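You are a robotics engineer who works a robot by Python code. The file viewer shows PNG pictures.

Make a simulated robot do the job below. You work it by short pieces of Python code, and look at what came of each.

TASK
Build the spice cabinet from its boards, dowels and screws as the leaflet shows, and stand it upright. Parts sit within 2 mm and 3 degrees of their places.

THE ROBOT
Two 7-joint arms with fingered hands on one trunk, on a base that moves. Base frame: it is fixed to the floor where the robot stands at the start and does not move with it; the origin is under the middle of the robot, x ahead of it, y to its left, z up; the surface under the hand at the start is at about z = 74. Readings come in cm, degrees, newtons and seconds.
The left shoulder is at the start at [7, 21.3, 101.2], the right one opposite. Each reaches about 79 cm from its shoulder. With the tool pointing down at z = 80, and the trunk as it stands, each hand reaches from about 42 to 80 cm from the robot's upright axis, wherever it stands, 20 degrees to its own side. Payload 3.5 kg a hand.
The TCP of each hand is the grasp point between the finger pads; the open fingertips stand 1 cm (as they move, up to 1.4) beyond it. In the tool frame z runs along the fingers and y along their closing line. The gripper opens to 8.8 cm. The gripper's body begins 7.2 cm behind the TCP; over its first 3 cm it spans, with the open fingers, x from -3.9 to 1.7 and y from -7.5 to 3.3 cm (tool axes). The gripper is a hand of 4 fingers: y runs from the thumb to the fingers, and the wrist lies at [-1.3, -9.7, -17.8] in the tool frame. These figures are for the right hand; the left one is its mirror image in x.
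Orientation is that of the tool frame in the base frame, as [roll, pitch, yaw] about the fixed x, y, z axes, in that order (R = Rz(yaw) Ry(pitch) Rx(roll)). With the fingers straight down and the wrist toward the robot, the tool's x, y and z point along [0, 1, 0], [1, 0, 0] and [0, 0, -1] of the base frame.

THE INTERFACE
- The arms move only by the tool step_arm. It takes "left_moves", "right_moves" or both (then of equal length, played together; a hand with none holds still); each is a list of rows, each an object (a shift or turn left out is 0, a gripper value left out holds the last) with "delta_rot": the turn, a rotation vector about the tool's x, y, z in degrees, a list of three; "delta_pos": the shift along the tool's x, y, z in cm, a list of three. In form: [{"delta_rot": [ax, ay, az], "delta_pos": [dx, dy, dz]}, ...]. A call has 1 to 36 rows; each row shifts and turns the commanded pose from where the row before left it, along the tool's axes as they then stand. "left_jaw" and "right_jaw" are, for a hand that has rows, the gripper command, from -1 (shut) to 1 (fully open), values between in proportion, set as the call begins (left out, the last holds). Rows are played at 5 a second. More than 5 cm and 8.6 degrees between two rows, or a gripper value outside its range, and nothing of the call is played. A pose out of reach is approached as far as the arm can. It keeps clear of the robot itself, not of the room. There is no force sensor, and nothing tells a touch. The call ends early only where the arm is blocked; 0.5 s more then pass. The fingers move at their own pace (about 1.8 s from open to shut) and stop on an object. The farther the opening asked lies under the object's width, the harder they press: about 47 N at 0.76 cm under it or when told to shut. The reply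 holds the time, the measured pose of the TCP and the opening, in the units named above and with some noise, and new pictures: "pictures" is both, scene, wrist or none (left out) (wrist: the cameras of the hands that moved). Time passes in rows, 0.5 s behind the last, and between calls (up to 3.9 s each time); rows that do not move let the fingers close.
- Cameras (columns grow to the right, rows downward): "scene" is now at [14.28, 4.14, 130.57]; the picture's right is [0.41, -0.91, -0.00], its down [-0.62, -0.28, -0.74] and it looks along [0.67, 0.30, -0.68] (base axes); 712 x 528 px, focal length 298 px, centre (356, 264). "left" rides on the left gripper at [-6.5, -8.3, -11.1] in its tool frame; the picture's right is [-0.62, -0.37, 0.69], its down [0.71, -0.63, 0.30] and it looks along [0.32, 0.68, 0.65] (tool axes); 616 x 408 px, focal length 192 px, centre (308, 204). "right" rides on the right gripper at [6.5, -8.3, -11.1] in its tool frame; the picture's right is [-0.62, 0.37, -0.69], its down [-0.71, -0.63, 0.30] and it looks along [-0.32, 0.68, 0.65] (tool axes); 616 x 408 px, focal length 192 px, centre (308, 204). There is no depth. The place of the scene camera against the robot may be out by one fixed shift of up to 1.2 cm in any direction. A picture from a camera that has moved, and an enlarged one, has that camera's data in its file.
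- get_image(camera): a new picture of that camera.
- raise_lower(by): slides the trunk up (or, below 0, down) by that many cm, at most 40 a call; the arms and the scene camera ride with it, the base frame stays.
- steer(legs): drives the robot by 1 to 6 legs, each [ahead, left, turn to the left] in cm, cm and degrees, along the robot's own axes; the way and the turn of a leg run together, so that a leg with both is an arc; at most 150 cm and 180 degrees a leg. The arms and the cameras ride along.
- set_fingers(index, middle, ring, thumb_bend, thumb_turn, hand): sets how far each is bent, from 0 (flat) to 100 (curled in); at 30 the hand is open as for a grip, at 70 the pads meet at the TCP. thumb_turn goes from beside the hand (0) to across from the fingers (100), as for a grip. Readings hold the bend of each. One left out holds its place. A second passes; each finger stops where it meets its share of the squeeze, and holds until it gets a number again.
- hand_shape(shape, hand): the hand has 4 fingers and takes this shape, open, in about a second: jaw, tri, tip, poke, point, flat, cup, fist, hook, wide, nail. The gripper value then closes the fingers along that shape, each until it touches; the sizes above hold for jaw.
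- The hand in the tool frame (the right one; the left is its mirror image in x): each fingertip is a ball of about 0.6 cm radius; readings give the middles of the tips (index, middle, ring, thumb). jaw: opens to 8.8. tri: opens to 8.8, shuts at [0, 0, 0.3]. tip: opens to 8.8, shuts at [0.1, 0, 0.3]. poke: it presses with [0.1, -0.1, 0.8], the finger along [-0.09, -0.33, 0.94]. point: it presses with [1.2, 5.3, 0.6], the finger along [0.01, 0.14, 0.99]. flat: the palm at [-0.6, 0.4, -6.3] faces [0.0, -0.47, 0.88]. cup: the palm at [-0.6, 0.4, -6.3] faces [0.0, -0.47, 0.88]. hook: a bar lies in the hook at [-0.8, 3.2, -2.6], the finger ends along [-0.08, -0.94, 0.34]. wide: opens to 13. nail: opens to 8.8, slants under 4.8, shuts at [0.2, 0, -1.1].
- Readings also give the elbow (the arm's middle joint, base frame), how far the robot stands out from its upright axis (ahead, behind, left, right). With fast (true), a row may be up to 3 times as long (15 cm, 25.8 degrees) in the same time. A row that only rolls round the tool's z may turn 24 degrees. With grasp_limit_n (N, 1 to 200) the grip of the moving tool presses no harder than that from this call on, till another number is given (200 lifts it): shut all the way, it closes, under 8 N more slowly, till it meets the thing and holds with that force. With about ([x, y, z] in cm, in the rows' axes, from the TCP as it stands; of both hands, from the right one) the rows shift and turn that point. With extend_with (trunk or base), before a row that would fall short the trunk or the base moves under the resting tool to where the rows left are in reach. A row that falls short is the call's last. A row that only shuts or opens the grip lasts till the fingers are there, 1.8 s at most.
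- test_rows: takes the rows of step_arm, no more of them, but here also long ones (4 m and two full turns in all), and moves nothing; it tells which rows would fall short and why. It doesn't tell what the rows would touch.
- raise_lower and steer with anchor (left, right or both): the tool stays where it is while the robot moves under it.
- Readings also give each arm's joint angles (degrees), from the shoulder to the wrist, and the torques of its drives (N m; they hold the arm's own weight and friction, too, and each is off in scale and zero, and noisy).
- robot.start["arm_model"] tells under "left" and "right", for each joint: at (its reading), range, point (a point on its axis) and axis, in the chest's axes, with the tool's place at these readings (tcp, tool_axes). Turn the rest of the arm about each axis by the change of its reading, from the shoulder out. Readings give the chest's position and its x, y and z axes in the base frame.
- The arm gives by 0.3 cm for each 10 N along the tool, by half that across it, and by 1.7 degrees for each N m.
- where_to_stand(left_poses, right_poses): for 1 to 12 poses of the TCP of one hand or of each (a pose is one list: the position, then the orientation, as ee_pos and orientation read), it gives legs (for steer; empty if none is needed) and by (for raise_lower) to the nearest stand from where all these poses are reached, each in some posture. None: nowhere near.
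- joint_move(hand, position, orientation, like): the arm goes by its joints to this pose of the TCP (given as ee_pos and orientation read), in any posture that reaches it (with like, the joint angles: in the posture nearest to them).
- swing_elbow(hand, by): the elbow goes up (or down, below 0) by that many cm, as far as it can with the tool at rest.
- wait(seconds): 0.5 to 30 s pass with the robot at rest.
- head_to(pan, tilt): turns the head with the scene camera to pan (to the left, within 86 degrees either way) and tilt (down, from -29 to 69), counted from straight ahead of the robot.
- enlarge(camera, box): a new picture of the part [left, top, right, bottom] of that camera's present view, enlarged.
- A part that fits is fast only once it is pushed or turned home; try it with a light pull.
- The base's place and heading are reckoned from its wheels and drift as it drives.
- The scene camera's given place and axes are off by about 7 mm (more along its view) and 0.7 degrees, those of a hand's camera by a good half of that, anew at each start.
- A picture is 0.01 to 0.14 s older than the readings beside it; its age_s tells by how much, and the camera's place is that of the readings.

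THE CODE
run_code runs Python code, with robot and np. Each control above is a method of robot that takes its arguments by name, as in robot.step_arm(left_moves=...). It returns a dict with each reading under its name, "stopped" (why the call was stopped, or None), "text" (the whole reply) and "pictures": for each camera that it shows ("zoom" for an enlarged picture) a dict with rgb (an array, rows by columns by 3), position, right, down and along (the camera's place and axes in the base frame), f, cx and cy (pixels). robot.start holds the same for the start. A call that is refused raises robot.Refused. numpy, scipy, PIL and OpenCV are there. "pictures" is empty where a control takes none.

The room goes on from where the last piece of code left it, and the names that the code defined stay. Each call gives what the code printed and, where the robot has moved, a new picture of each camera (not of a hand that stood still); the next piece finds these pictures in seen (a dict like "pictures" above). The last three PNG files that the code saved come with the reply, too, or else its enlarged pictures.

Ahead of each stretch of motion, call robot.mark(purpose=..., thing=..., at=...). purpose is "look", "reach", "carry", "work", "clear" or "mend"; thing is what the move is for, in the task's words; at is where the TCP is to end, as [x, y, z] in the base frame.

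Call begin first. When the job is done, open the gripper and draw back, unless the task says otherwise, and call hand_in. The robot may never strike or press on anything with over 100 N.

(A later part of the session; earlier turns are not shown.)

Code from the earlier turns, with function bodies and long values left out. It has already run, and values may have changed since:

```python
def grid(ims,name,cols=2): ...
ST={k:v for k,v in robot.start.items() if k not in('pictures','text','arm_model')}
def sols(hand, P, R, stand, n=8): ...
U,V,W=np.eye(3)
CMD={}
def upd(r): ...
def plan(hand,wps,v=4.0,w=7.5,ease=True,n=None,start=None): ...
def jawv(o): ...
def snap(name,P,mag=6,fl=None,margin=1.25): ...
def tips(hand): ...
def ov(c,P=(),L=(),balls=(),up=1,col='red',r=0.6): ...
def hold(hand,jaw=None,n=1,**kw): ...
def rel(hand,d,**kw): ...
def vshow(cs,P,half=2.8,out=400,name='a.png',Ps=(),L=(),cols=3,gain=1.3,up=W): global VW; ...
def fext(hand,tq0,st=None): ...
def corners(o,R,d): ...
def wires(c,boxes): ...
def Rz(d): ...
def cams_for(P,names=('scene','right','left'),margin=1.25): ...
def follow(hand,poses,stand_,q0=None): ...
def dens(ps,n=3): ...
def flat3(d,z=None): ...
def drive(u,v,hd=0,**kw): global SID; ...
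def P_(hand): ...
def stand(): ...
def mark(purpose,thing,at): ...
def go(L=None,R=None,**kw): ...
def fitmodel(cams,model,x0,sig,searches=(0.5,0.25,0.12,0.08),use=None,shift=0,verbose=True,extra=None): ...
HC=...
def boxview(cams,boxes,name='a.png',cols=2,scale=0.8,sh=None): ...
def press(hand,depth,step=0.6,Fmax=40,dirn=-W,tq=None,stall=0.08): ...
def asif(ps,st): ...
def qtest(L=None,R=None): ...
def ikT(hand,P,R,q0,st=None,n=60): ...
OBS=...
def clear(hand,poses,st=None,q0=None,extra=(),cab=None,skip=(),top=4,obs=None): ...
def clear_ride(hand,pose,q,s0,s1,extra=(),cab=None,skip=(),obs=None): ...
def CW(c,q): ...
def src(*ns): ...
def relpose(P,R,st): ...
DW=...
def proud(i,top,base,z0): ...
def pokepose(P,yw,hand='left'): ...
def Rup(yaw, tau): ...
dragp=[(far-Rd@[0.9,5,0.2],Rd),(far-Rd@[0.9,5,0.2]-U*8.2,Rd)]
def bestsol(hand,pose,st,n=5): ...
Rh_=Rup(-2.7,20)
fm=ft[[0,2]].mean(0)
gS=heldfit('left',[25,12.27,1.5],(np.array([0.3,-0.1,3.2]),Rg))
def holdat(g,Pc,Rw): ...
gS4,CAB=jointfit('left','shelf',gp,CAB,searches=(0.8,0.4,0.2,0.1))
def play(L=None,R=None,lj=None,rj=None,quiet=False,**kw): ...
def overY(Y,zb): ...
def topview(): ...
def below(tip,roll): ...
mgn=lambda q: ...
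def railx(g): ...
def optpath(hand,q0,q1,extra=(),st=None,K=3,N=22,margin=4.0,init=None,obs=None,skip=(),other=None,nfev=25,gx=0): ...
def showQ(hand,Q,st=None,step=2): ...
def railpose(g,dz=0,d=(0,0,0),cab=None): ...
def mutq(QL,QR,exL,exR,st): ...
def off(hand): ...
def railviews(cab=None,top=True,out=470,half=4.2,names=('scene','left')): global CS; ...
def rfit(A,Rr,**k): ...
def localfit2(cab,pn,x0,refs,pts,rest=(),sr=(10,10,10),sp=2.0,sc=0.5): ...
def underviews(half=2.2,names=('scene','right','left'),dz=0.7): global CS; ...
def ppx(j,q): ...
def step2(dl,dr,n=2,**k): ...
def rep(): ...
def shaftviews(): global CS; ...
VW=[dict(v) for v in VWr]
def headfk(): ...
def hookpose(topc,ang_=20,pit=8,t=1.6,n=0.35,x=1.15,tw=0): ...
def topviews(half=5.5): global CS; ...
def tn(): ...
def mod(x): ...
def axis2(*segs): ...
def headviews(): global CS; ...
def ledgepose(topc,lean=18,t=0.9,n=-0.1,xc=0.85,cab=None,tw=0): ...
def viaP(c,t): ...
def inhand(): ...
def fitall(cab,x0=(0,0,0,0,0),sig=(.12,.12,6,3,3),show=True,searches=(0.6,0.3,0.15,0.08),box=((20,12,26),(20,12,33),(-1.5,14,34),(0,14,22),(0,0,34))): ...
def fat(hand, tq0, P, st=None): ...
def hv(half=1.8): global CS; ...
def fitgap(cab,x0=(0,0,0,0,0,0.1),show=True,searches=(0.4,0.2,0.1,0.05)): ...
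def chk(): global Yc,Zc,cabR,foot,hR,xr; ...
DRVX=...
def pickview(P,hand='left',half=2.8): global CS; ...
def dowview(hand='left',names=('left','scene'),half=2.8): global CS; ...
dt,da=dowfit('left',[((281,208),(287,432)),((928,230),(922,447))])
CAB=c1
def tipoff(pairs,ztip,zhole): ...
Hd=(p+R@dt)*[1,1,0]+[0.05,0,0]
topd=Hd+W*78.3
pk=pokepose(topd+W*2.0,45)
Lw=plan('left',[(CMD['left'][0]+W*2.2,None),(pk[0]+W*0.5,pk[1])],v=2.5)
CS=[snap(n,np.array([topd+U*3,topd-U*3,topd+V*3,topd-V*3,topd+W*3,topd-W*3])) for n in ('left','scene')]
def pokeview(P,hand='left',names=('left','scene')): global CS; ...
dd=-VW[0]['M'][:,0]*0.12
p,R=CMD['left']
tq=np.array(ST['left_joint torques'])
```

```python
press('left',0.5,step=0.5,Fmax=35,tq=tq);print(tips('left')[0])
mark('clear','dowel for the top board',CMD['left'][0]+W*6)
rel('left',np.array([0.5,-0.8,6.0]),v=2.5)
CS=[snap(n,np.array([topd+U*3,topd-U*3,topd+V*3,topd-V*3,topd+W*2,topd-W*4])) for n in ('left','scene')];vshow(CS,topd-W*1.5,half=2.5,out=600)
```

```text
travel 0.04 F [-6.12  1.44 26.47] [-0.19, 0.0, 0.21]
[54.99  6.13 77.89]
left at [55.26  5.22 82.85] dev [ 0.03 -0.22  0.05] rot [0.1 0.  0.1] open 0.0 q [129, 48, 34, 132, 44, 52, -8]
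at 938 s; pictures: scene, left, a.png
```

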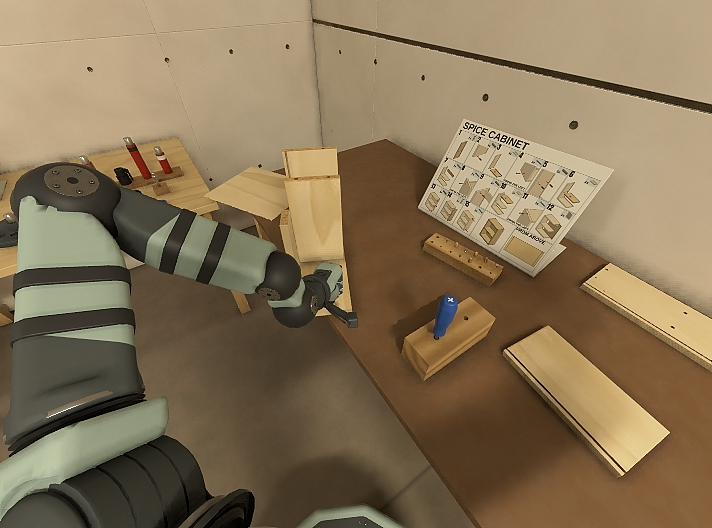

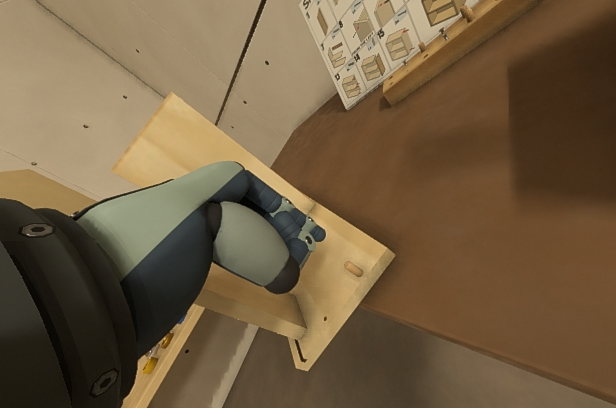

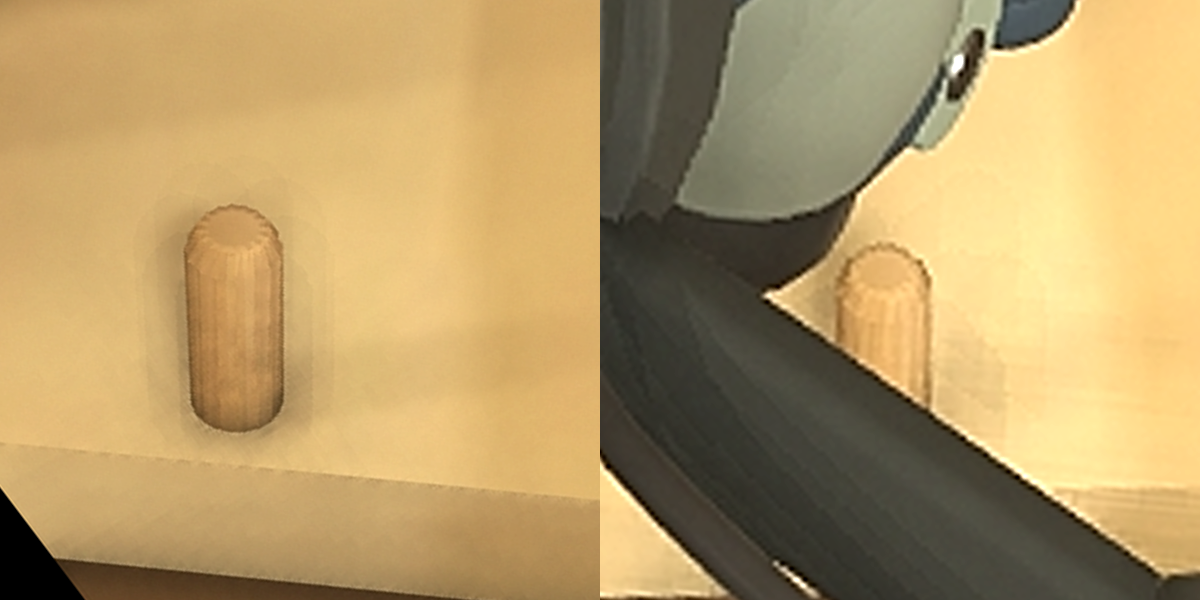

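```python
proud(0,(233,226),(237,403),75.58)
del DW['n5']
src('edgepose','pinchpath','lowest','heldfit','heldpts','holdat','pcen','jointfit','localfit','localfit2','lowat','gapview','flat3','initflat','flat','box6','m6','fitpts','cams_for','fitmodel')
```

```text
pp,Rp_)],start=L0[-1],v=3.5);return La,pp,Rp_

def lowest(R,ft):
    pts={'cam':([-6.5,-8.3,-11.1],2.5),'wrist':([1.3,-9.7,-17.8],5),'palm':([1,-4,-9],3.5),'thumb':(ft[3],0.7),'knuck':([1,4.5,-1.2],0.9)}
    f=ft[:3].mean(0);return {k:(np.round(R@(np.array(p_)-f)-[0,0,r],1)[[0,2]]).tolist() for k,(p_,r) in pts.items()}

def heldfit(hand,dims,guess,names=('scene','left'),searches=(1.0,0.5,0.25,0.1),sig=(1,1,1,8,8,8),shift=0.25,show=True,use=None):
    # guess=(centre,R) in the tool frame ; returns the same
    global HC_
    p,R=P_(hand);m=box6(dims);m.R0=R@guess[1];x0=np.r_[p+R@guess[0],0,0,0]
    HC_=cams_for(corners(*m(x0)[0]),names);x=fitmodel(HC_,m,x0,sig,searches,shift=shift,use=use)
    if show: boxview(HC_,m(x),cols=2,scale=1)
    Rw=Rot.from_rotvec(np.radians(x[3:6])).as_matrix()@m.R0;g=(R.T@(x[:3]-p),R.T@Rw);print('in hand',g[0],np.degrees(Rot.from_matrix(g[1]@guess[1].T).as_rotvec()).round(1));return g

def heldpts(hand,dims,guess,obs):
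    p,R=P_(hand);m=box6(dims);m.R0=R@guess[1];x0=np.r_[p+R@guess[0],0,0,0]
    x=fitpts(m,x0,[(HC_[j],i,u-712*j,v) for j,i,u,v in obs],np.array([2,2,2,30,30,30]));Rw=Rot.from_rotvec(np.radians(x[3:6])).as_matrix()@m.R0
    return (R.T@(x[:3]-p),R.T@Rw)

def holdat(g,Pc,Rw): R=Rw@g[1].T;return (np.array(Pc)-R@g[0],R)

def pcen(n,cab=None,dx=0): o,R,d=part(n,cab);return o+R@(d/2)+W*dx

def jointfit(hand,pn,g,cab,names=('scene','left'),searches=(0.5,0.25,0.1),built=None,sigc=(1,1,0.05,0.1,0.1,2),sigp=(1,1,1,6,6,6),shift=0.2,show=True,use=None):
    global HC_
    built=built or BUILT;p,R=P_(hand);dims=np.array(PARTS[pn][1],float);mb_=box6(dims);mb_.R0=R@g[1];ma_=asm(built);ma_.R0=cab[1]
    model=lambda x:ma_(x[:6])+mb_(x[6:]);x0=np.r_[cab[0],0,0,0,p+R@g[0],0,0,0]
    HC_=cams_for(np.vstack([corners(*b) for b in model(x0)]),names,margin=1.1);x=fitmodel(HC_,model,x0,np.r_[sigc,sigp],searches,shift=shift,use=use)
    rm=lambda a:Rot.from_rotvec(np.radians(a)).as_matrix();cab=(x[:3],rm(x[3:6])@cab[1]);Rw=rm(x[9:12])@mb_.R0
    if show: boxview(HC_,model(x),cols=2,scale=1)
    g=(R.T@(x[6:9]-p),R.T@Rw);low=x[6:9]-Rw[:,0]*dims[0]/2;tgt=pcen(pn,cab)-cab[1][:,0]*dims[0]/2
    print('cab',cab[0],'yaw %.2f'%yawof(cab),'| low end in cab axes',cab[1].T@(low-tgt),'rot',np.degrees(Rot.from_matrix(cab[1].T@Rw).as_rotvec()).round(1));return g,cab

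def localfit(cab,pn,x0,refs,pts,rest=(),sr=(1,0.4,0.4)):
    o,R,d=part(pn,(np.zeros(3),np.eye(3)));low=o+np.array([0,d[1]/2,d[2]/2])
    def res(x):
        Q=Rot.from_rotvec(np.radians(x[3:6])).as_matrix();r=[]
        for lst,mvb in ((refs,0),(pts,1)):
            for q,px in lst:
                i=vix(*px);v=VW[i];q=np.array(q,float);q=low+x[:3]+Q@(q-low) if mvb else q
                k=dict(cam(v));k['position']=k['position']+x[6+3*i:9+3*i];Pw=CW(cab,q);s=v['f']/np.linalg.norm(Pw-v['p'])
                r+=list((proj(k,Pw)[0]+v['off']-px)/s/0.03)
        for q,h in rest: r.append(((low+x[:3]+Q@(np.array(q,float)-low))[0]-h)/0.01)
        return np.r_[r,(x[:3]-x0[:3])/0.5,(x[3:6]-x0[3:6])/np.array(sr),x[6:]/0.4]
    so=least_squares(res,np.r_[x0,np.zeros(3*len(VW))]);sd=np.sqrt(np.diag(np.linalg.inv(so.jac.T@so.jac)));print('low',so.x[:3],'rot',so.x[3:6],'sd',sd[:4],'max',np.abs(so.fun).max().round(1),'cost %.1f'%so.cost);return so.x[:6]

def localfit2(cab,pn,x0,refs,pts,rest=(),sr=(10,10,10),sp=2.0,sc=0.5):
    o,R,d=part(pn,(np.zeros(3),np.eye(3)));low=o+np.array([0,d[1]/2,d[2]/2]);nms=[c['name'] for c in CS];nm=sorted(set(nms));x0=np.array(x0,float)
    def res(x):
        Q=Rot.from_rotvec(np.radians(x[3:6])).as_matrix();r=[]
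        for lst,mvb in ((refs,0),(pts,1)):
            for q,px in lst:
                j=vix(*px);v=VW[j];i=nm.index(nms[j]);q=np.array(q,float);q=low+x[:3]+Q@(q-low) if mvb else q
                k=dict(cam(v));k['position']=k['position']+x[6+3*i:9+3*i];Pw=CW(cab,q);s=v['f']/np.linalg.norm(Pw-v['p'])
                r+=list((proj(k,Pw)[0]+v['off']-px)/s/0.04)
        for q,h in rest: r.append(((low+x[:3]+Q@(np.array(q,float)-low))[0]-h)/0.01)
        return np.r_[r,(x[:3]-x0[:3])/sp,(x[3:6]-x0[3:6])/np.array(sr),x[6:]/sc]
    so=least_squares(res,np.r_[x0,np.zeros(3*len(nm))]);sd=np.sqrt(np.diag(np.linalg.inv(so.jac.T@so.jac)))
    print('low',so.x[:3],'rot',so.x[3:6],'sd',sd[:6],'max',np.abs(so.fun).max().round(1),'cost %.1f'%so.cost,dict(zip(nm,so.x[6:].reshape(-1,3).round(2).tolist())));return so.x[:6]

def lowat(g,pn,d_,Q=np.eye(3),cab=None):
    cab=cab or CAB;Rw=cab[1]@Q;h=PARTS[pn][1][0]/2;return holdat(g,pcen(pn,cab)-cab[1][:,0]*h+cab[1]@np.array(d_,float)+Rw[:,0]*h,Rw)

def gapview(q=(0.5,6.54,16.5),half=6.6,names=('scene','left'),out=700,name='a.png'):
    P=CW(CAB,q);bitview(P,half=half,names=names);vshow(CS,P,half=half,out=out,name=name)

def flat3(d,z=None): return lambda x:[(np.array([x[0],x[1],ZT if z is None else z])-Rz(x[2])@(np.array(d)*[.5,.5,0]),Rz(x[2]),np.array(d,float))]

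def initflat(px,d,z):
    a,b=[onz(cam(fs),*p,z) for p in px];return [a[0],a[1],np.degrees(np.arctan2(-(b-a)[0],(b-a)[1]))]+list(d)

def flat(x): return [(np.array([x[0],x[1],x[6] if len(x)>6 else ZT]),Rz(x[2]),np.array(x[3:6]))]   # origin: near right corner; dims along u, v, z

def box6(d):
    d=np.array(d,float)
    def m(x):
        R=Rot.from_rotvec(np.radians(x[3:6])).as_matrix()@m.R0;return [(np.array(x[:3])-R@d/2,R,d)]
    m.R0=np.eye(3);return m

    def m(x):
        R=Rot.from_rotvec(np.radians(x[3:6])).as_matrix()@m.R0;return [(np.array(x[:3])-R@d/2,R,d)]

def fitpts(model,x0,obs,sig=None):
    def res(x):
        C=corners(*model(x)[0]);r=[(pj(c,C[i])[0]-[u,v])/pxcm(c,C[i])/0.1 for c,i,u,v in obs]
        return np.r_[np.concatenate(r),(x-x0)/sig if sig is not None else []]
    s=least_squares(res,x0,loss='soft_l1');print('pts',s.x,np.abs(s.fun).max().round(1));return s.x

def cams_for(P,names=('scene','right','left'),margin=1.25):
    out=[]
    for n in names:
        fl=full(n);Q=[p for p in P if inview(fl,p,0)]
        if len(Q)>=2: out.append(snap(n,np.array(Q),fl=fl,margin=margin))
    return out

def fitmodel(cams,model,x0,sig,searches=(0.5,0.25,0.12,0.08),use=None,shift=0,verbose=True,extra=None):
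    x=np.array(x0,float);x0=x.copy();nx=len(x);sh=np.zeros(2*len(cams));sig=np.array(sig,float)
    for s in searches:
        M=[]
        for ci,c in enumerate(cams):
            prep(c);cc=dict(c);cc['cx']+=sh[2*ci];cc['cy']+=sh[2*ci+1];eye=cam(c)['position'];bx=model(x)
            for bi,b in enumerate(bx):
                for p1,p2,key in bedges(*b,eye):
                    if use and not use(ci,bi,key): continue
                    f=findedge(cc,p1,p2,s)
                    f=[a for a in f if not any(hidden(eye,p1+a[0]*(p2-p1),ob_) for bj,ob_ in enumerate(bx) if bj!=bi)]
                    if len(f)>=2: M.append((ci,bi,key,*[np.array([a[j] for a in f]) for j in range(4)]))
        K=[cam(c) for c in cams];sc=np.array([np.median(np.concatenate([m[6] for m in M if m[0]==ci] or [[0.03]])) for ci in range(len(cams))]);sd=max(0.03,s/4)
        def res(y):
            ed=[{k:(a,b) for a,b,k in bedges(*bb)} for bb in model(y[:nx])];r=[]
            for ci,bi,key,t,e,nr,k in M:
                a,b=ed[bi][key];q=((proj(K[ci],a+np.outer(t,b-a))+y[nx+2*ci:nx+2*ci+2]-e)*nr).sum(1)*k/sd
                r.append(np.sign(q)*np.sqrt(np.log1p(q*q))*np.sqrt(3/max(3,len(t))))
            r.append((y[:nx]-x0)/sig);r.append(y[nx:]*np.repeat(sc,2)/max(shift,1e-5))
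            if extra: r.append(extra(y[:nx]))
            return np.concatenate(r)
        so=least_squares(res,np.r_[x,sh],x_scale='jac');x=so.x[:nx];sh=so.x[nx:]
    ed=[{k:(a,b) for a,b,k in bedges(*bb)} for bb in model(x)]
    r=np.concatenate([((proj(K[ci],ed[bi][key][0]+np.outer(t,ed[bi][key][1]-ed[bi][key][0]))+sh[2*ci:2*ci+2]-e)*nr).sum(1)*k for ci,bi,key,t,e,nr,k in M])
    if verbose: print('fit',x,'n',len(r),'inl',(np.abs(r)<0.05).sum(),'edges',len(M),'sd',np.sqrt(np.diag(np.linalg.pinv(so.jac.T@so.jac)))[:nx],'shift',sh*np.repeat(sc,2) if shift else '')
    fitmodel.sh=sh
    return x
at 938 s; pictures: none, as the robot has not moved
```

```python
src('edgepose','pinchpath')
print([np.round(x,1) if not isinstance(x,tuple) else (x[0].round(1)) for x in (dragp if isinstance(dragp,(list,tuple)) else [dragp])] if not callable(dragp) else '')
print('gS',gS,'\ngS4',gS4)
mT=flat3((14,25,1.5));x0=np.array([85.3,-36,-6.])
cs=cams_for(corners(*mT(x0)[0]),('scene','right'))
xT=fitmodel(cs[:1],mT,x0,[2,2,3],(1.5,0.8,0.4,0.2,0.1))
mBf=flat3((14,34,1.5));x0=np.array([119.8,-39,0.8]);cs2=cams_for(corners(*mBf(x0)[0]),('scene',))
xB=fitmodel(cs2,mBf,x0,[2,2,3],(1.5,0.8,0.4,0.2,0.1))
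grid([ov(cs[0],L=wires(cs[0],mT(xT))),cs[1]['rgb'],ov(cs2[0],L=wires(cs2[0],mBf(xB)))],'a.png',2)
```

```text
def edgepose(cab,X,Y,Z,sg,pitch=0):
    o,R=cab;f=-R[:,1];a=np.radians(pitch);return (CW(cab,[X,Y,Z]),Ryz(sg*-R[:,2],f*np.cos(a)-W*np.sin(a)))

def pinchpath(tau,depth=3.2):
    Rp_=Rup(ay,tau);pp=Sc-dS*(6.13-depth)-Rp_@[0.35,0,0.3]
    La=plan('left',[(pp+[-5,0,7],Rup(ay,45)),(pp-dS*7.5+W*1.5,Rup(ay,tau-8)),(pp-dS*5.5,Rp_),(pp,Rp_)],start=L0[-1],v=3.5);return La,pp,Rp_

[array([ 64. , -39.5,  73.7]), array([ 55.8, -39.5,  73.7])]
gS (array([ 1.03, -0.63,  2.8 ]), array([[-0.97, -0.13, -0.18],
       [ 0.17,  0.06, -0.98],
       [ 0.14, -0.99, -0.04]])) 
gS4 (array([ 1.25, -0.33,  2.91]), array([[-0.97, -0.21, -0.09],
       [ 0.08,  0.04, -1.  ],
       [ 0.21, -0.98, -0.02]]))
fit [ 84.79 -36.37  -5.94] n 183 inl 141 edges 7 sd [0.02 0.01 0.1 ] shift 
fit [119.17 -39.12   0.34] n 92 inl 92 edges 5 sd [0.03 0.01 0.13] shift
at 938 s; pictures: a.png
```

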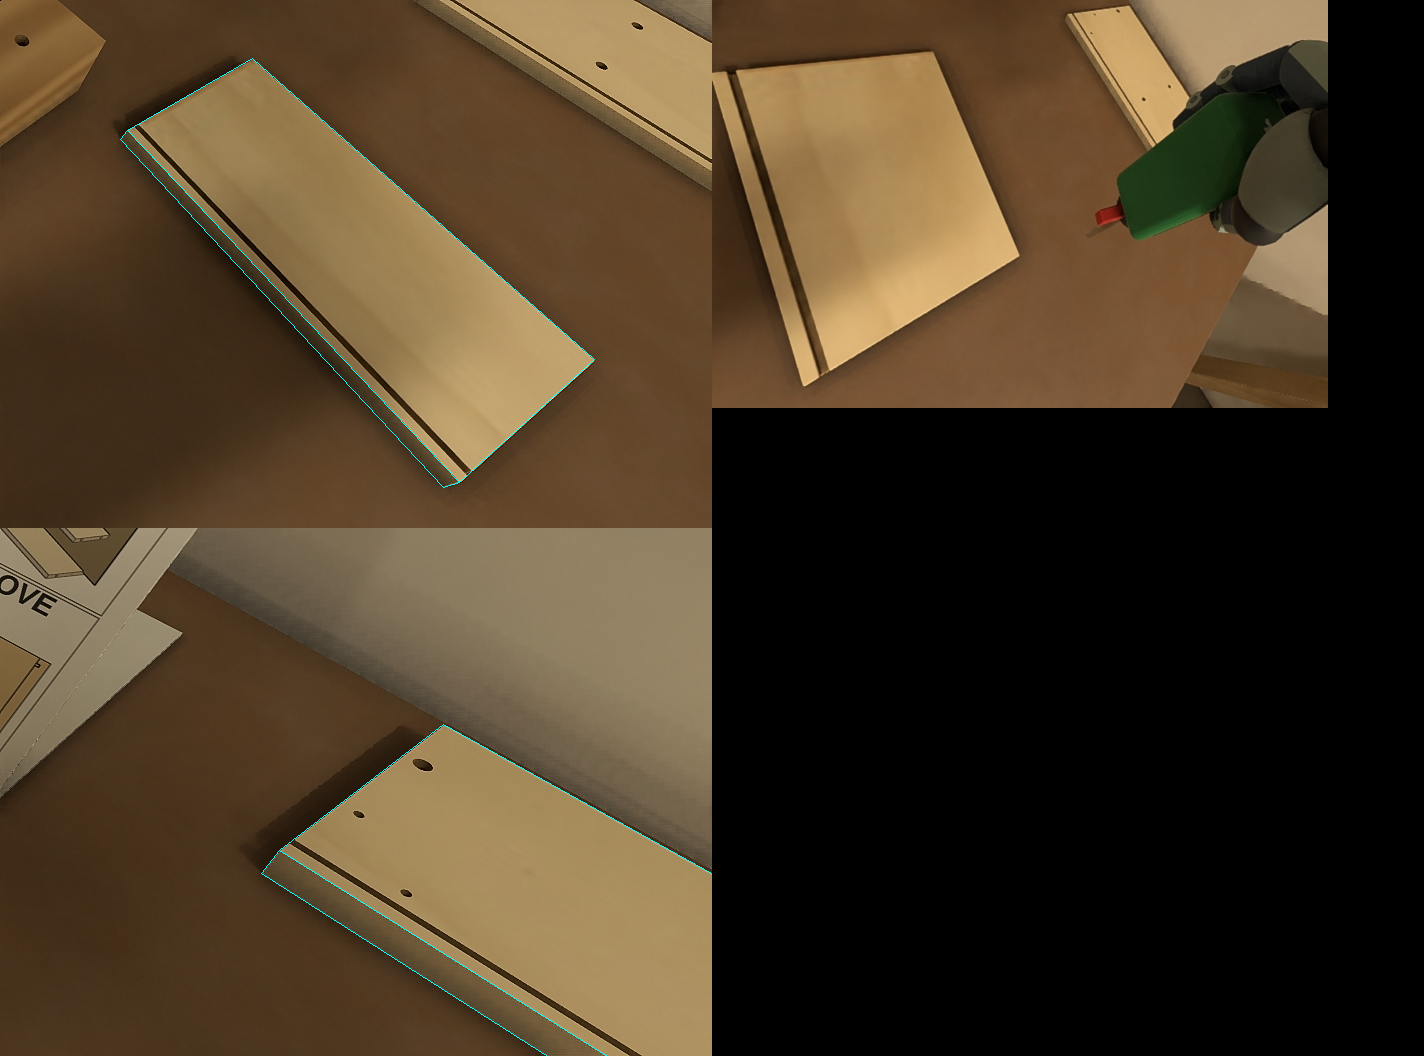

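```python
OBS['top']=mT(xT)[0];OBS['B']=mBf(xB)[0]
st=stand();SD=(17,-60,5,st[3]);print(fm,Rh_)
ty=xT[2];dS=Rz(ty)@U;far=np.array([xT[0],xT[1],75.1])+dS*7
Rh_=Rup(ty-3.5,20)
def hookat(P,R): return (np.array(P)-R@fm,R)
h0=hookat(far+dS*1.6,Rh_);print(h0[0])
for S_ in [(17,-60,5,104),(14,-60,3,104),(20,-60,5,104)]:
    print(S_,[bestsol('left',hookat(far+dS*1.6-U*x,Rh_),S_) for x in (0,10,18)])
```

```text
[ 0.86  2.92 -1.25] [[ 0.05  0.94  0.34]
 [ 1.   -0.04 -0.02]
 [-0.    0.34 -0.94]]
[ 90.92 -37.73  72.93]
(17, -60, 5, 104) [(38, [85, 15, 52, 40, 6, 1, -58]), (55, [97, 32, 44, 83, 2, 24, -58]), (40, [72, 53, 82, 104, 11, 38, -85])]
(14, -60, 3, 104) [None, (53, [97, 30, 41, 76, 1, 20, -54]), (45, [69, 52, 88, 99, 13, 35, -86])]
(20, -60, 5, 104) [(46, [88, 23, 54, 57, 7, 11, -62]), (53, [67, 46, 93, 91, 16, 32, -89]), (33, [116, 10, -1, 111, -26, 45, -35])]
at 938 s; pictures: none, as the robot has not moved
```

```python
def pinchT(ay,Sc,tau=88,depth=3.2,half=7.0):
    d=Rz(ay+1e-9)@U;Rp=Rup(ay,tau);return (np.array(Sc)-d*(half-depth)-Rp@[0.35,0,0.3],Rp)
Sc=np.array([55.3,-36.4,74.83])
for S_ in [(0,-63,14,104),(0,-60,5,104),(0,-62,10,104),(-2,-62,10,104)]:
    pp=pinchT(-4,Sc);print(S_,bestsol('left',pp,S_),bestsol('left',(pp[0]-U*7,pp[1]),S_),bestsol('left',hookat(far+dS*1.6,Rh_),(S_[0]+17,)+S_[1:]),bestsol('left',hookat(far-U*29.5,Rh_),S_))
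# placing pose, board swung out by phi about its dowel
gT=(np.array([0.35,0,0.3+3.8]),np.array([[-1,0,0],[0,0,-1],[0,-1,0.]]))
def topat(g,phi,dx,cab=None,dxy=np.zeros(3)):
    cab=cab or CAB;Rw=Rz(phi+1e-9)@cab[1];D=CW(cab,HC['A_dT'])+W*dx+dxy;return holdat(g,D+Rw@np.array([12.5,7-3.48,0]),Rw)
pl=topat(gT,30,2);print(pl[0],pl[1].round(2))
for S_ in [(2,-15,15,104),(-5,-20,10,104),(-3,-28,20,104),(0,-35,30,104),(-5,-12,0,104),(-8,-25,15,104),(-3,-28,20,112)]: print(S_,[(a[0],a[1].astype(int).tolist()) for a in sols('left',*pl,S_,n=5)[:2]])
```

```text
(0, -63, 14, 104) (11, [24, 21, 110, 59, -73, -29, -120]) (12, [13, 31, 113, 78, -72, -32, -129]) None (53, [93, 30, 52, 84, 3, 22, -66])
(0, -60, 5, 104) (9, [16, 27, 116, 70, -75, -27, -128]) (9, [3, 33, 120, 85, -75, -32, -135]) (37, [75, 18, 85, 39, 17, 6, -88]) (49, [96, 40, 47, 95, 2, 31, -64])
(0, -62, 10, 104) (11, [20, 25, 113, 64, -73, -28, -123]) (10, [9, 32, 116, 81, -74, -32, -131]) (11, [70, -10, -124, 13, -8, 26, 114]) (55, [92, 36, 54, 89, 4, 26, -68])
(-2, -62, 10, 104) (10, [24, 22, 112, 57, -74, -28, -120]) (11, [12, 31, 115, 77, -73, -30, -130]) None (60, [82, 37, 70, 83, 10, 24, -77])
[47.26  5.39 90.68] [[-0.   -0.07  1.  ]
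 [-0.    1.    0.07]
 [-1.   -0.   -0.  ]]
(2, -15, 15, 104) []
(-5, -20, 10, 104) []
(-3, -28, 20, 104) [(12, [91, 33, 64, 113, 18, 103, 42]), (10, [81, 34, 81, 112, 44, 105, 55])]
(0, -35, 30, 104) [(25, [105, 22, 37, 109, -25, 90, 24]), (24, [99, 26, 58, 108, 37, 91, 66])]
(-5, -12, 0, 104) []
(-8, -25, 15, 104) [(4, [31, 6, 131, 98, -80, 32, -108])]
(-3, -28, 20, 112) [(12, [94, 16, 31, 103, -29, 103, 29])]
at 938 s; pictures: none, as the robot has not moved
```

```python
SPn=(0,-60,5,104);pp=pinchT(-4,Sc);qp,_=ikT('left',*pp,[16,27,116,70,-75,-27,-128],SPn)
for S_ in [(0,-45,30,104),(0,-50,20,104),(0,-50,35,104),(5,-50,35,104),(0,-55,25,104),(-5,-45,20,104),(5,-55,40,104),(8,-55,30,104)]:
    g=asif([pl],S_)[0];g=relpose((Rz(-stand()[2])@(g[0]-np.array([stand()[0],stand()[1],0])))+W*4,Rz(-stand()[2])@g[1],SPn)
    path=dens([pp,(pp[0]+W*5-U*3,pp[1]),g],8)
    print(S_,g[0].round(),follow('left',path,SPn,qp)[:3],[(a[0],a[1].astype(int).tolist()) for a in sols('left',*pl,S_,n=5)[:2]])
```

```text
(0, -45, 30, 104) [ 64. -34.  95.] (np.float64(9.9), array([  15.,   28.,  117.,   71.,  -74.,  -28., -128.]), array([ 60.,  44.,  99., 102., -48.,  57., -46.])) [(40, [114, 23, 25, 101, 4, 75, 62]), (31, [116, 8, 20, 99, 41, 71, 108])]
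(0, -50, 20, 104) [ 60. -19.  95.] (np.float64(9.7), array([  15.,   28.,  117.,   71.,  -74.,  -28., -128.]), array([ 62.,  66.,  96., 106., -40.,  55., -28.])) [(41, [120, 36, 5, 103, -27, 72, 42]), (38, [54, 62, 99, 101, -46, 50, -33])]
(0, -50, 35, 104) [ 69. -36.  95.] (np.float64(9.9), array([  15.,   28.,  117.,   71.,  -74.,  -28., -128.]), array([ 67.,  42.,  96.,  92., -31.,  51., -27.])) [(54, [99, 32, 42, 88, -27, 61, 19]), (39, [112, 16, 20, 89, -1, 65, 64])]
(5, -50, 35, 104) [ 64. -33.  95.] (np.float64(9.9), array([  15.,   28.,  117.,   71.,  -74.,  -28., -128.]), array([ 65.,  51.,  95., 103., -36.,  52., -30.])) [(43, [117, 20, 12, 100, -19, 70, 52]), (40, [95, 42, 45, 98, -44, 59, -3])]
(0, -55, 25, 104) [ 65. -19.  95.] (np.float64(9.9), array([  15.,   28.,  117.,   71.,  -74.,  -28., -128.]), array([ 69.,  61.,  93.,  94., -27.,  47., -16.])) [(53, [116, 31, 7, 91, -19, 62, 53]), (50, [68, 58, 86, 89, -34, 45, -15])]
(-5, -45, 20, 104) [ 64. -25.  95.] (np.float64(9.9), array([  15.,   28.,  117.,   71.,  -74.,  -28., -128.]), array([ 60.,  52., 100., 100., -48.,  59., -41.])) [(44, [101, 44, 38, 97, -36, 71, 9]), (40, [114, 32, 24, 99, 5, 75, 60])]
(5, -55, 40, 104) [ 69. -35.  95.] (np.float64(9.9), array([  15.,   28.,  117.,   71.,  -74.,  -28., -128.]), array([ 71.,  45.,  92.,  90., -24.,  43., -18.])) [(53, [93, 37, 50, 85, -31, 49, 9]), (39, [112, 16, 13, 86, -17, 60, 57])]
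(8, -55, 30, 104) [ 61. -22.  95.] (np.float64(9.9), array([  15.,   28.,  117.,   71.,  -74.,  -28., -128.]), array([ 67.,  67.,  92., 105., -31.,  46., -19.])) [(44, [68, 63, 82, 100, -39, 43, -20]), (40, [118, 30, -2, 100, -44, 65, 37])]
at 938 s; pictures: none, as the robot has not moved
```

```python
st=stand();SD=(17,-60,5,st[3])
pre=(h0[0]+np.array([-6,0,20]),Rh_);g=asif([pre],SD)[0];print(g[0])
Lw=plan('left',[(CMD['left'][0]+np.array([4,-1,5]),None),g])
q=clear('left',Lw,skip=())
clear_ride('left',g,q,st,SD);clear_ride('right',CMD['right'],np.array(ST['right_joint angles']),st,SD,extra=DRVX)
print(qtest(Lw))
```

```text
[76.7   7.7  92.93]
left ikerr 0.0 [(3.6, 'rail', 'palm', 0), (6.6, 'blue', 'cam', 3), (7.8, 'A', 'tcp', 0), (9.4, 'shelf', 'palm', 7)] q [117, 32, 56, 80, 28, 8, -52]
left ride [(4.8, 'blue', 'cam', 4), (6.1, 'rail', 'fore', 0), (9.4, 'shelf', 'palm', 0), (10.8, 'block', 'tcp', 6)]
right ride [(9.5, 'green', 'drv', 13), (9.9, 'top', 'shaft', 0), (11.1, 'table', 'shaft', 6), (21.3, 'B', 'shaft', 0)]
(True, 'every row is in reach ')
at 938 s; pictures: scene
```

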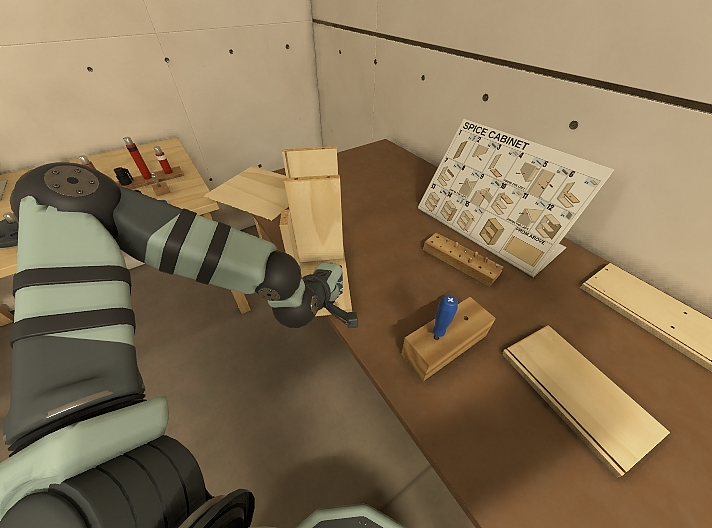

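```python
g=(g[0]+W*2.5,g[1])
mark('reach','top board',h0[0])
Lw=plan('left',[(CMD['left'][0]+np.array([4,-1,5]),None),g])
go(L=Lw);upd(robot.hand_shape(shape='hook',hand='left'))
drive(*SD[:3]);print(ST['left_fingertips'],ST['left_bend'])
cs=cams_for(corners(*mT(xT)[0]),('scene','left'))
xT=fitmodel(cs[:1],mT,xT,[2,2,3],(1.5,0.8,0.4,0.2,0.1));x2=fitmodel(cs[1:],mT,xT,[2,2,3],(1.0,0.4,0.2,0.1))
boxview(cs,mT(xT),scale=1)
```

```text
left at [76.74  7.5  95.49] dev [ 0.04 -0.2   0.06] rot [ 0.2 -0.2  0.2] open 0.0 q [125, 28, 45, 81, 24, 4, -44]
stand [ 16.68 -59.86   5.81 104.05] None
[[-0.7, 2.83, -1.35], [0.88, 3.18, -0.79], [2.41, 2.64, -1.32], [-4.09, 4.07, -3.56]] [59.0, 52.0, 58.0, 75.0, 14.0]
fit [ 84.2 -35.3  -5.4] n 207 inl 165 edges 8 sd [0.02 0.01 0.11] shift 
fit [ 84.13 -34.95  -5.46] n 60 inl 60 edges 2 sd [0.02 0.02 0.14] shift
at 944 s; pictures: scene, right, left, a.png
```

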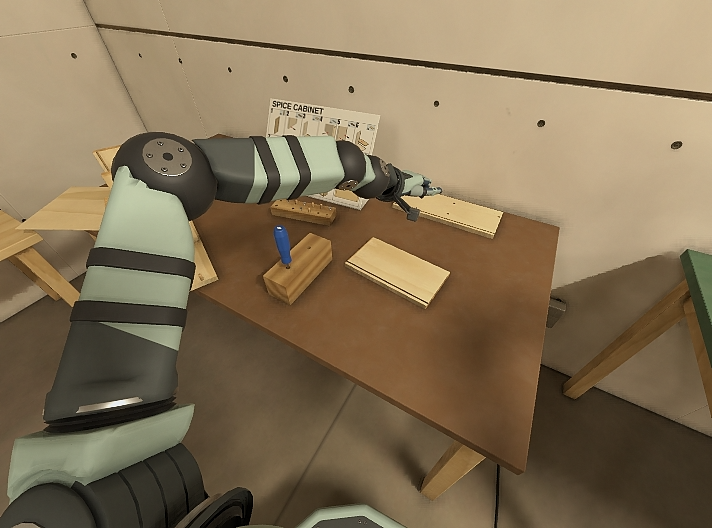

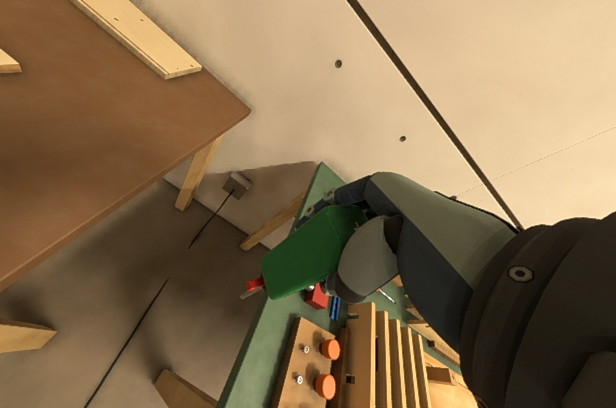

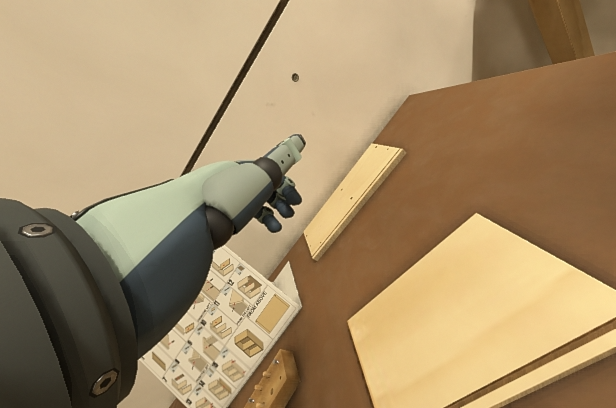

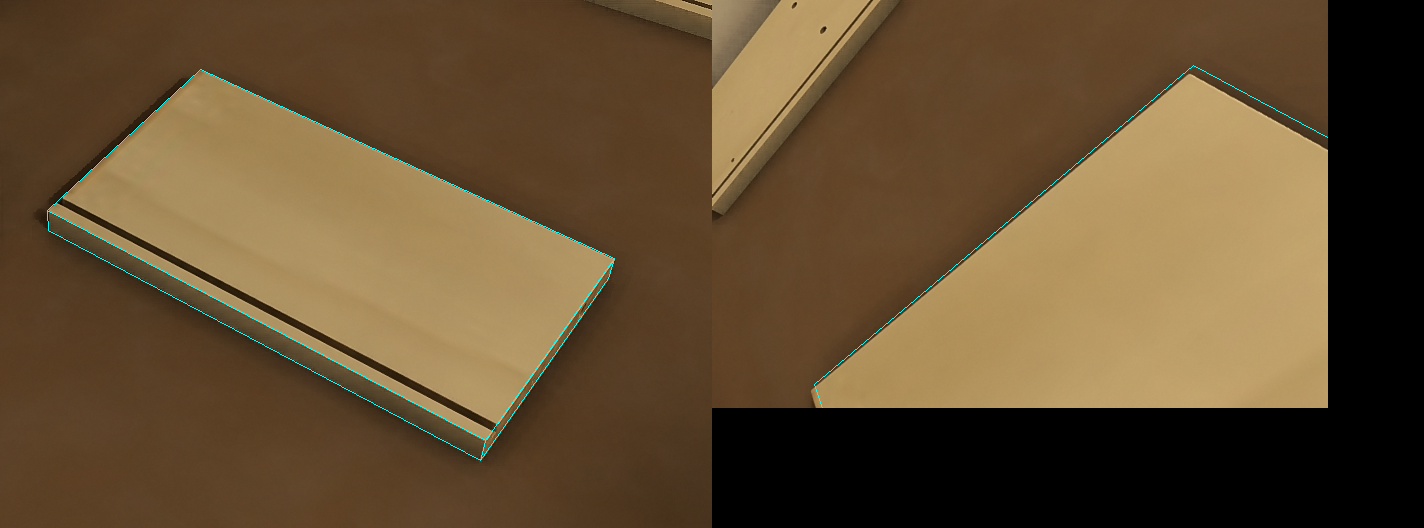

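```python
fm=np.array(ST['left_fingertips'])[:3].mean(0);Rh_=Rup(-3.0-3.5,20)
cT=np.array([84.15,-35.1,75.1]);farP=cT+U*7.03
a1=hookat(farP+U*2.2,Rh_)
Lw=plan('left',[(a1[0]+np.array([-1.2,0,7]),Rh_),(a1[0]+W*2,Rh_),a1])
clear('left',Lw,skip=('top','table'))
go(L=Lw);print(tips('left'))
mark('carry','top board',hookat(farP-U*29,Rh_)[0])
go(L=plan('left',[hookat(farP-U*10.5,Rh_)],v=2.2))
cs=cams_for(corners(*mT(xT-[11,0,0])[0]),('scene',))
xT=fitmodel(cs[:1],mT,xT-[11.1,0,-1],[2,2,5],(1.5,0.8,0.4,0.2,0.1));boxview(cs,mT(xT),scale=1);print(tips('left'))
```

```text
left ikerr 0.0 [(9.8, 'blue', 'fore', 4), (10.2, 'block', 'wrist', 7), (18.5, 'leaf', 'hand', 7), (18.6, 'B', 'hand', 7)] q [85, 13, 46, 38, 5, 1, -52]
left at [ 91.47 -35.98  73.07] dev [ 0.49 -0.28  0.04] rot [0.2 0.2 0. ] open 3.98 q [88, 12, 40, 39, 3, 1, -46]
[[ 93.58 -36.93  75.3 ]
 [ 94.27 -35.42  74.89]
 [ 93.76 -33.82  75.21]
 [ 93.61 -40.35  77.78]]
left at [ 78.83 -36.08  73.21] dev [ 0.55 -0.38  0.18] rot [0.2 0.2 0. ] open 3.98 q [101, 32, 38, 90, 1, 30, -54]
fit [ 73.   -35.61  -2.88] n 143 inl 131 edges 8 sd [0.02 0.01 0.11] shift 
[[ 80.85 -37.03  75.51]
 [ 81.64 -35.52  75.03]
 [ 81.13 -33.92  75.35]
 [ 80.98 -40.45  77.92]]
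at 950 s; pictures: scene, left, a.png
```

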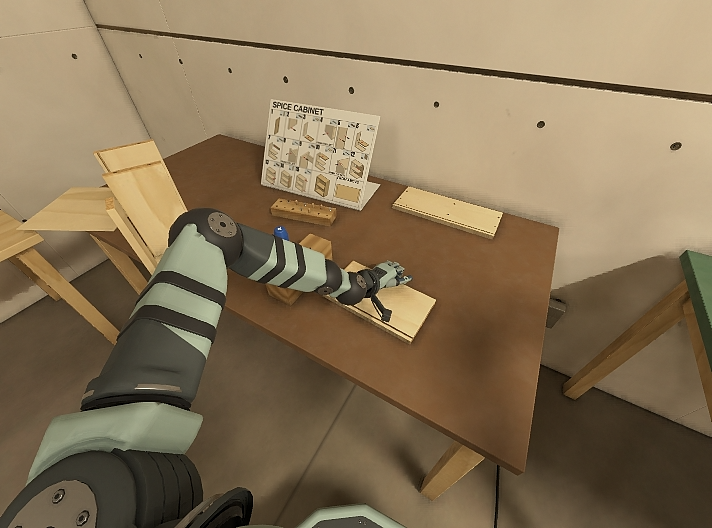

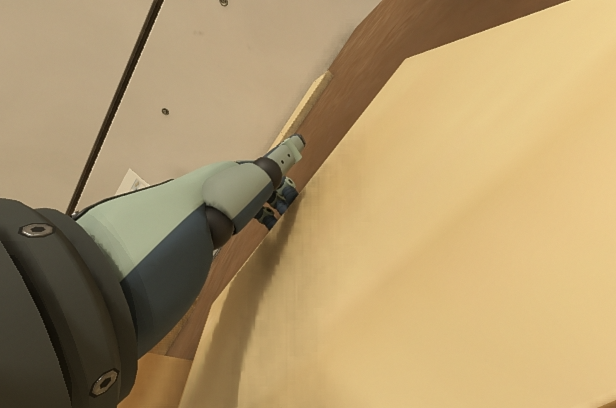

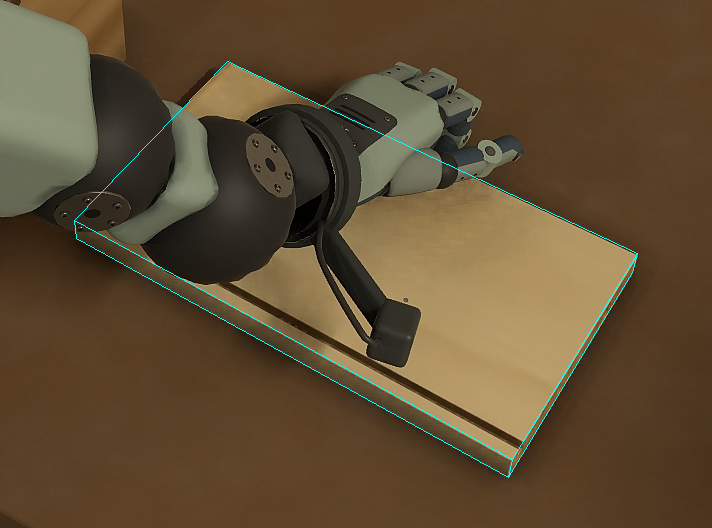

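```python
s=stand();drive(s[0]-16,s[1],s[2]);print(tips('left'))
cs=cams_for(corners(*mT(xT-[16,0,0])[0]),('scene',),margin=1.5)
xT=fitmodel(cs[:1],mT,xT-[16,0,0],[2,2,5],(1.5,0.8,0.4,0.2,0.1))
E=[np.array([[u,-60,74.08],[u,-10,74.08]]) for u in (52,53)]
ov(cs[0],L=wires(cs[0],mT(xT))+E,up=1.5).save('a.png')
```

```text
stand [  0.97 -59.91   5.91 104.23] None
[[ 64.93 -36.85  75.39]
 [ 65.67 -35.34  74.89]
 [ 65.19 -33.91  75.21]
 [ 65.01 -40.27  77.79]]
fit [ 57.21 -35.23  -3.51] n 165 inl 138 edges 7 sd [0.02 0.01 0.1 ] shift
at 956 s; pictures: scene, right, left, a.png
```

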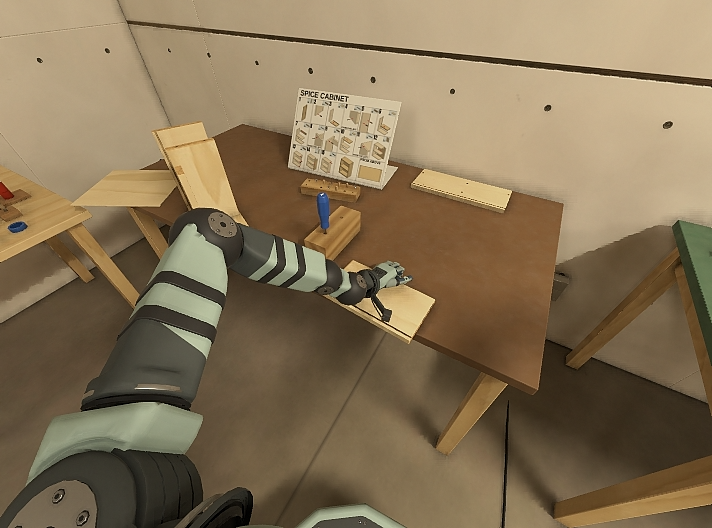

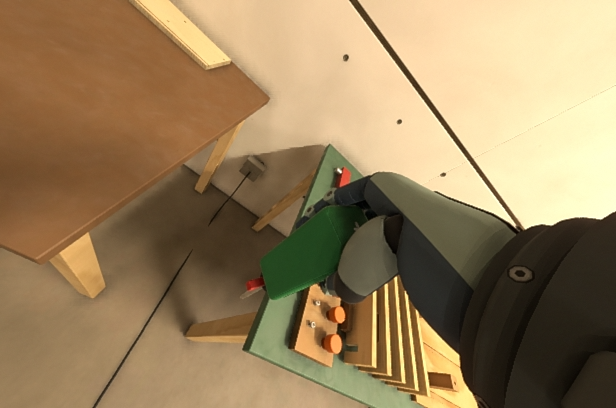

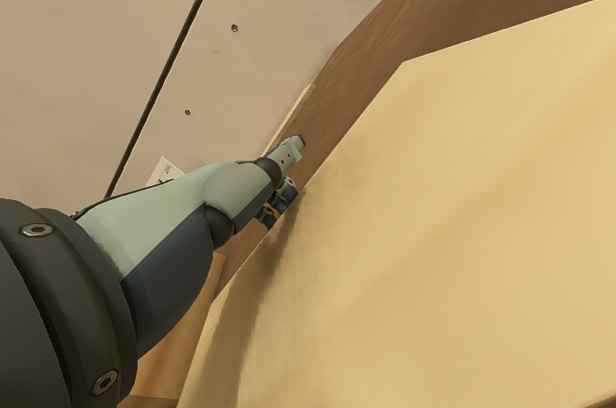

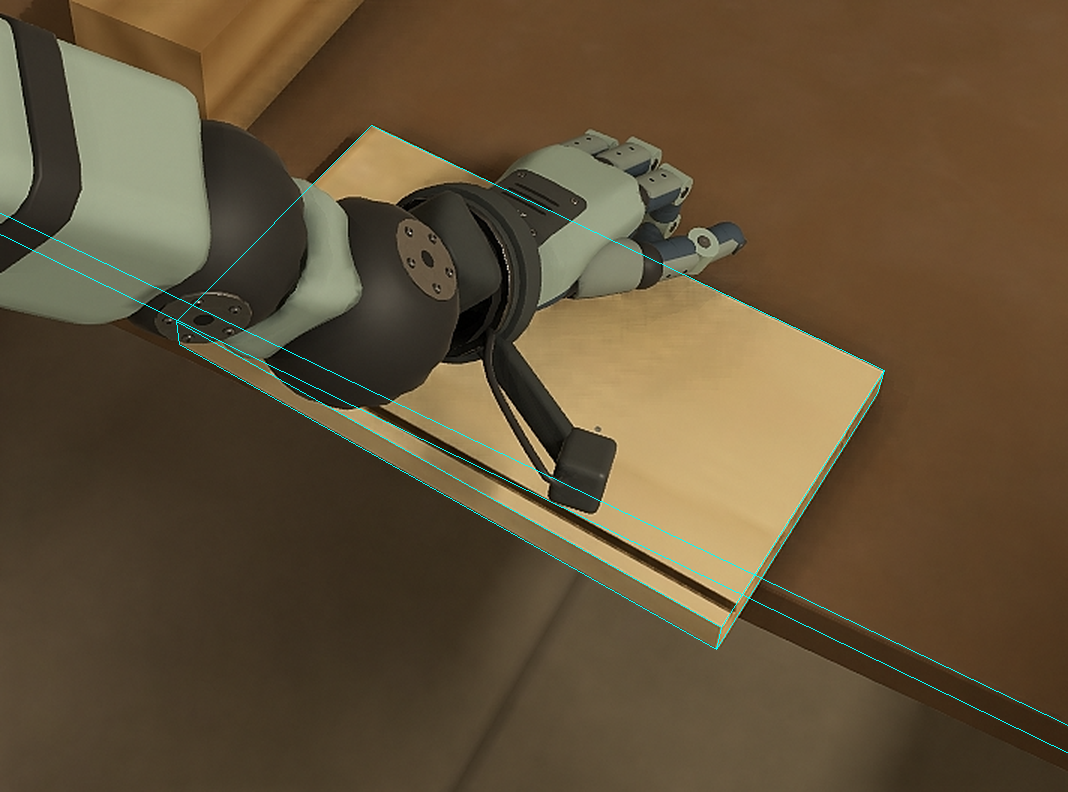

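```python
p,R=CMD['left']
go(L=plan('left',[p-U*2.2],v=1.2,n=3)+[(p-U*2.2,R)]+plan('left',[p-U*1.0+W*1.5,p-U*3+W*7],start=(p-U*2.2,R),v=3))
upd(robot.hand_shape(shape='jaw',hand='left'))
cs=cams_for(corners(*mT(xT-[2.2,0,0])[0]),('scene','left'),margin=1.5)
xT=fitmodel(cs[:1],mT,xT-[2.2,0,0],[2,2,5],(0.8,0.4,0.2,0.1))
ov(cs[0],L=wires(cs[0],mT(xT))+E,up=1.5).save('a.png')
ay=xT[2];dS=Rz(ay)@U;Sc=np.array([xT[0],xT[1],74.83]);pp,Rp_=pinchT(ay,Sc);print(pp)
La=plan('left',[(pp+[-2,0,8.5],Rup(ay,45)),(pp-dS*7.5+W*2.0,Rup(ay,80)),(pp-dS*5.0,Rp_)],v=3.5)
OBS['top']=mT(xT)[0];clear('left',La);print(qtest(La+plan('left',[(pp,Rp_)],start=La[-1])))
```

```text
left at [ 59.77 -35.8   80.09] dev [ 0.19 -0.06  0.06] rot [0.1 0.2 0.1] open 3.99 q [115, 38, 37, 104, 10, 32, -50]
fit [ 55.12 -35.13  -4.21] n 196 inl 180 edges 9 sd [0.01 0.01 0.08] shift 
[ 51.   -35.18  74.84]
left ikerr 0.0 [(1.1, 'top', 'tcp', 10), (5.9, 'table', 'tcp', 0), (13.1, 'block', 'hand', 0), (15.3, 'blue', 'hand', 0)] q [5, 34, 119, 82, -75, -32, -131]
(True, 'every row is in reach ')
at 959 s; pictures: scene, left, a.png
```

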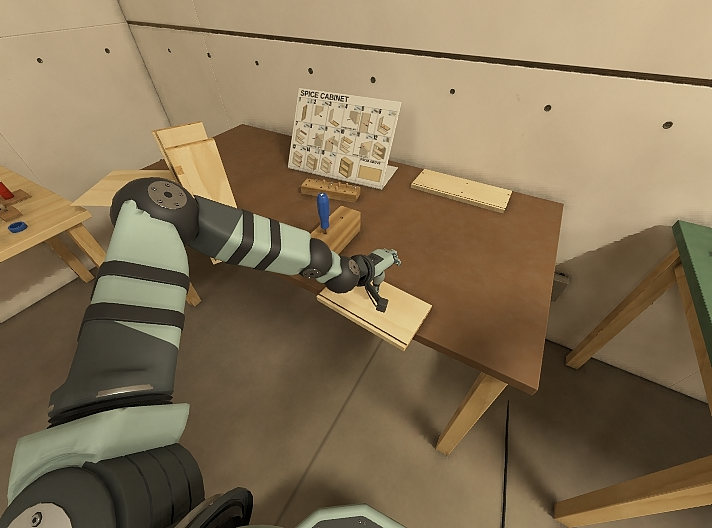

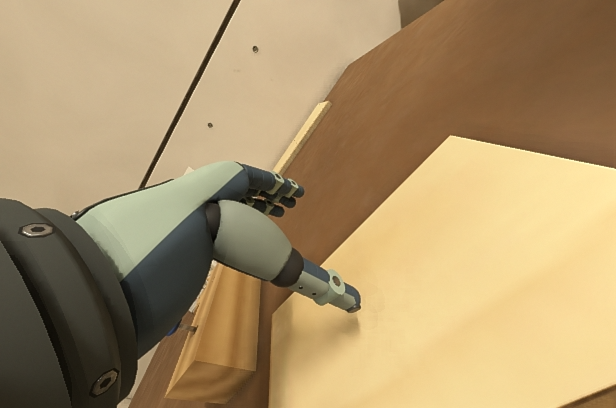

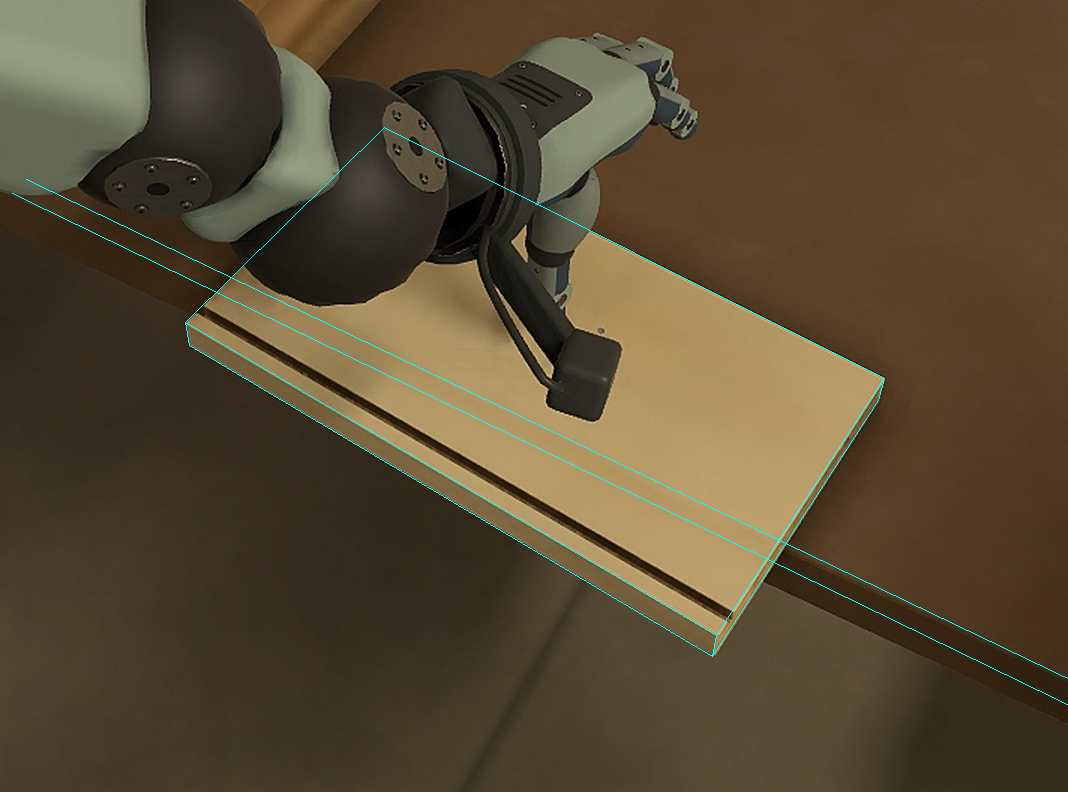

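```python
mark('reach','top board',pp)
go(L=La,lj=jawv(4.2));print(tips('left'))
P=pp-dS*3
CS=[snap(n,np.array([P+U*6,P-U*6,P+V*5,P-V*5,P+W*4,P-W*4])) for n in ('left','scene')];vshow(CS,P,half=6,out=600,L=wires(CS[0],mT(xT)))
```

```text
left at [ 46.38 -35.03  74.97] dev [ 0.36 -0.22  0.13] rot [0.3 0.2 0.1] open 4.19 q [13, 35, 106, 79, -85, -25, -128]
[[ 46.79 -35.58  77.61]
 [ 46.82 -34.24  77.68]
 [ 46.64 -32.87  77.77]
 [ 46.54 -34.99  72.17]]
at 962 s; pictures: scene, left, a.png
```

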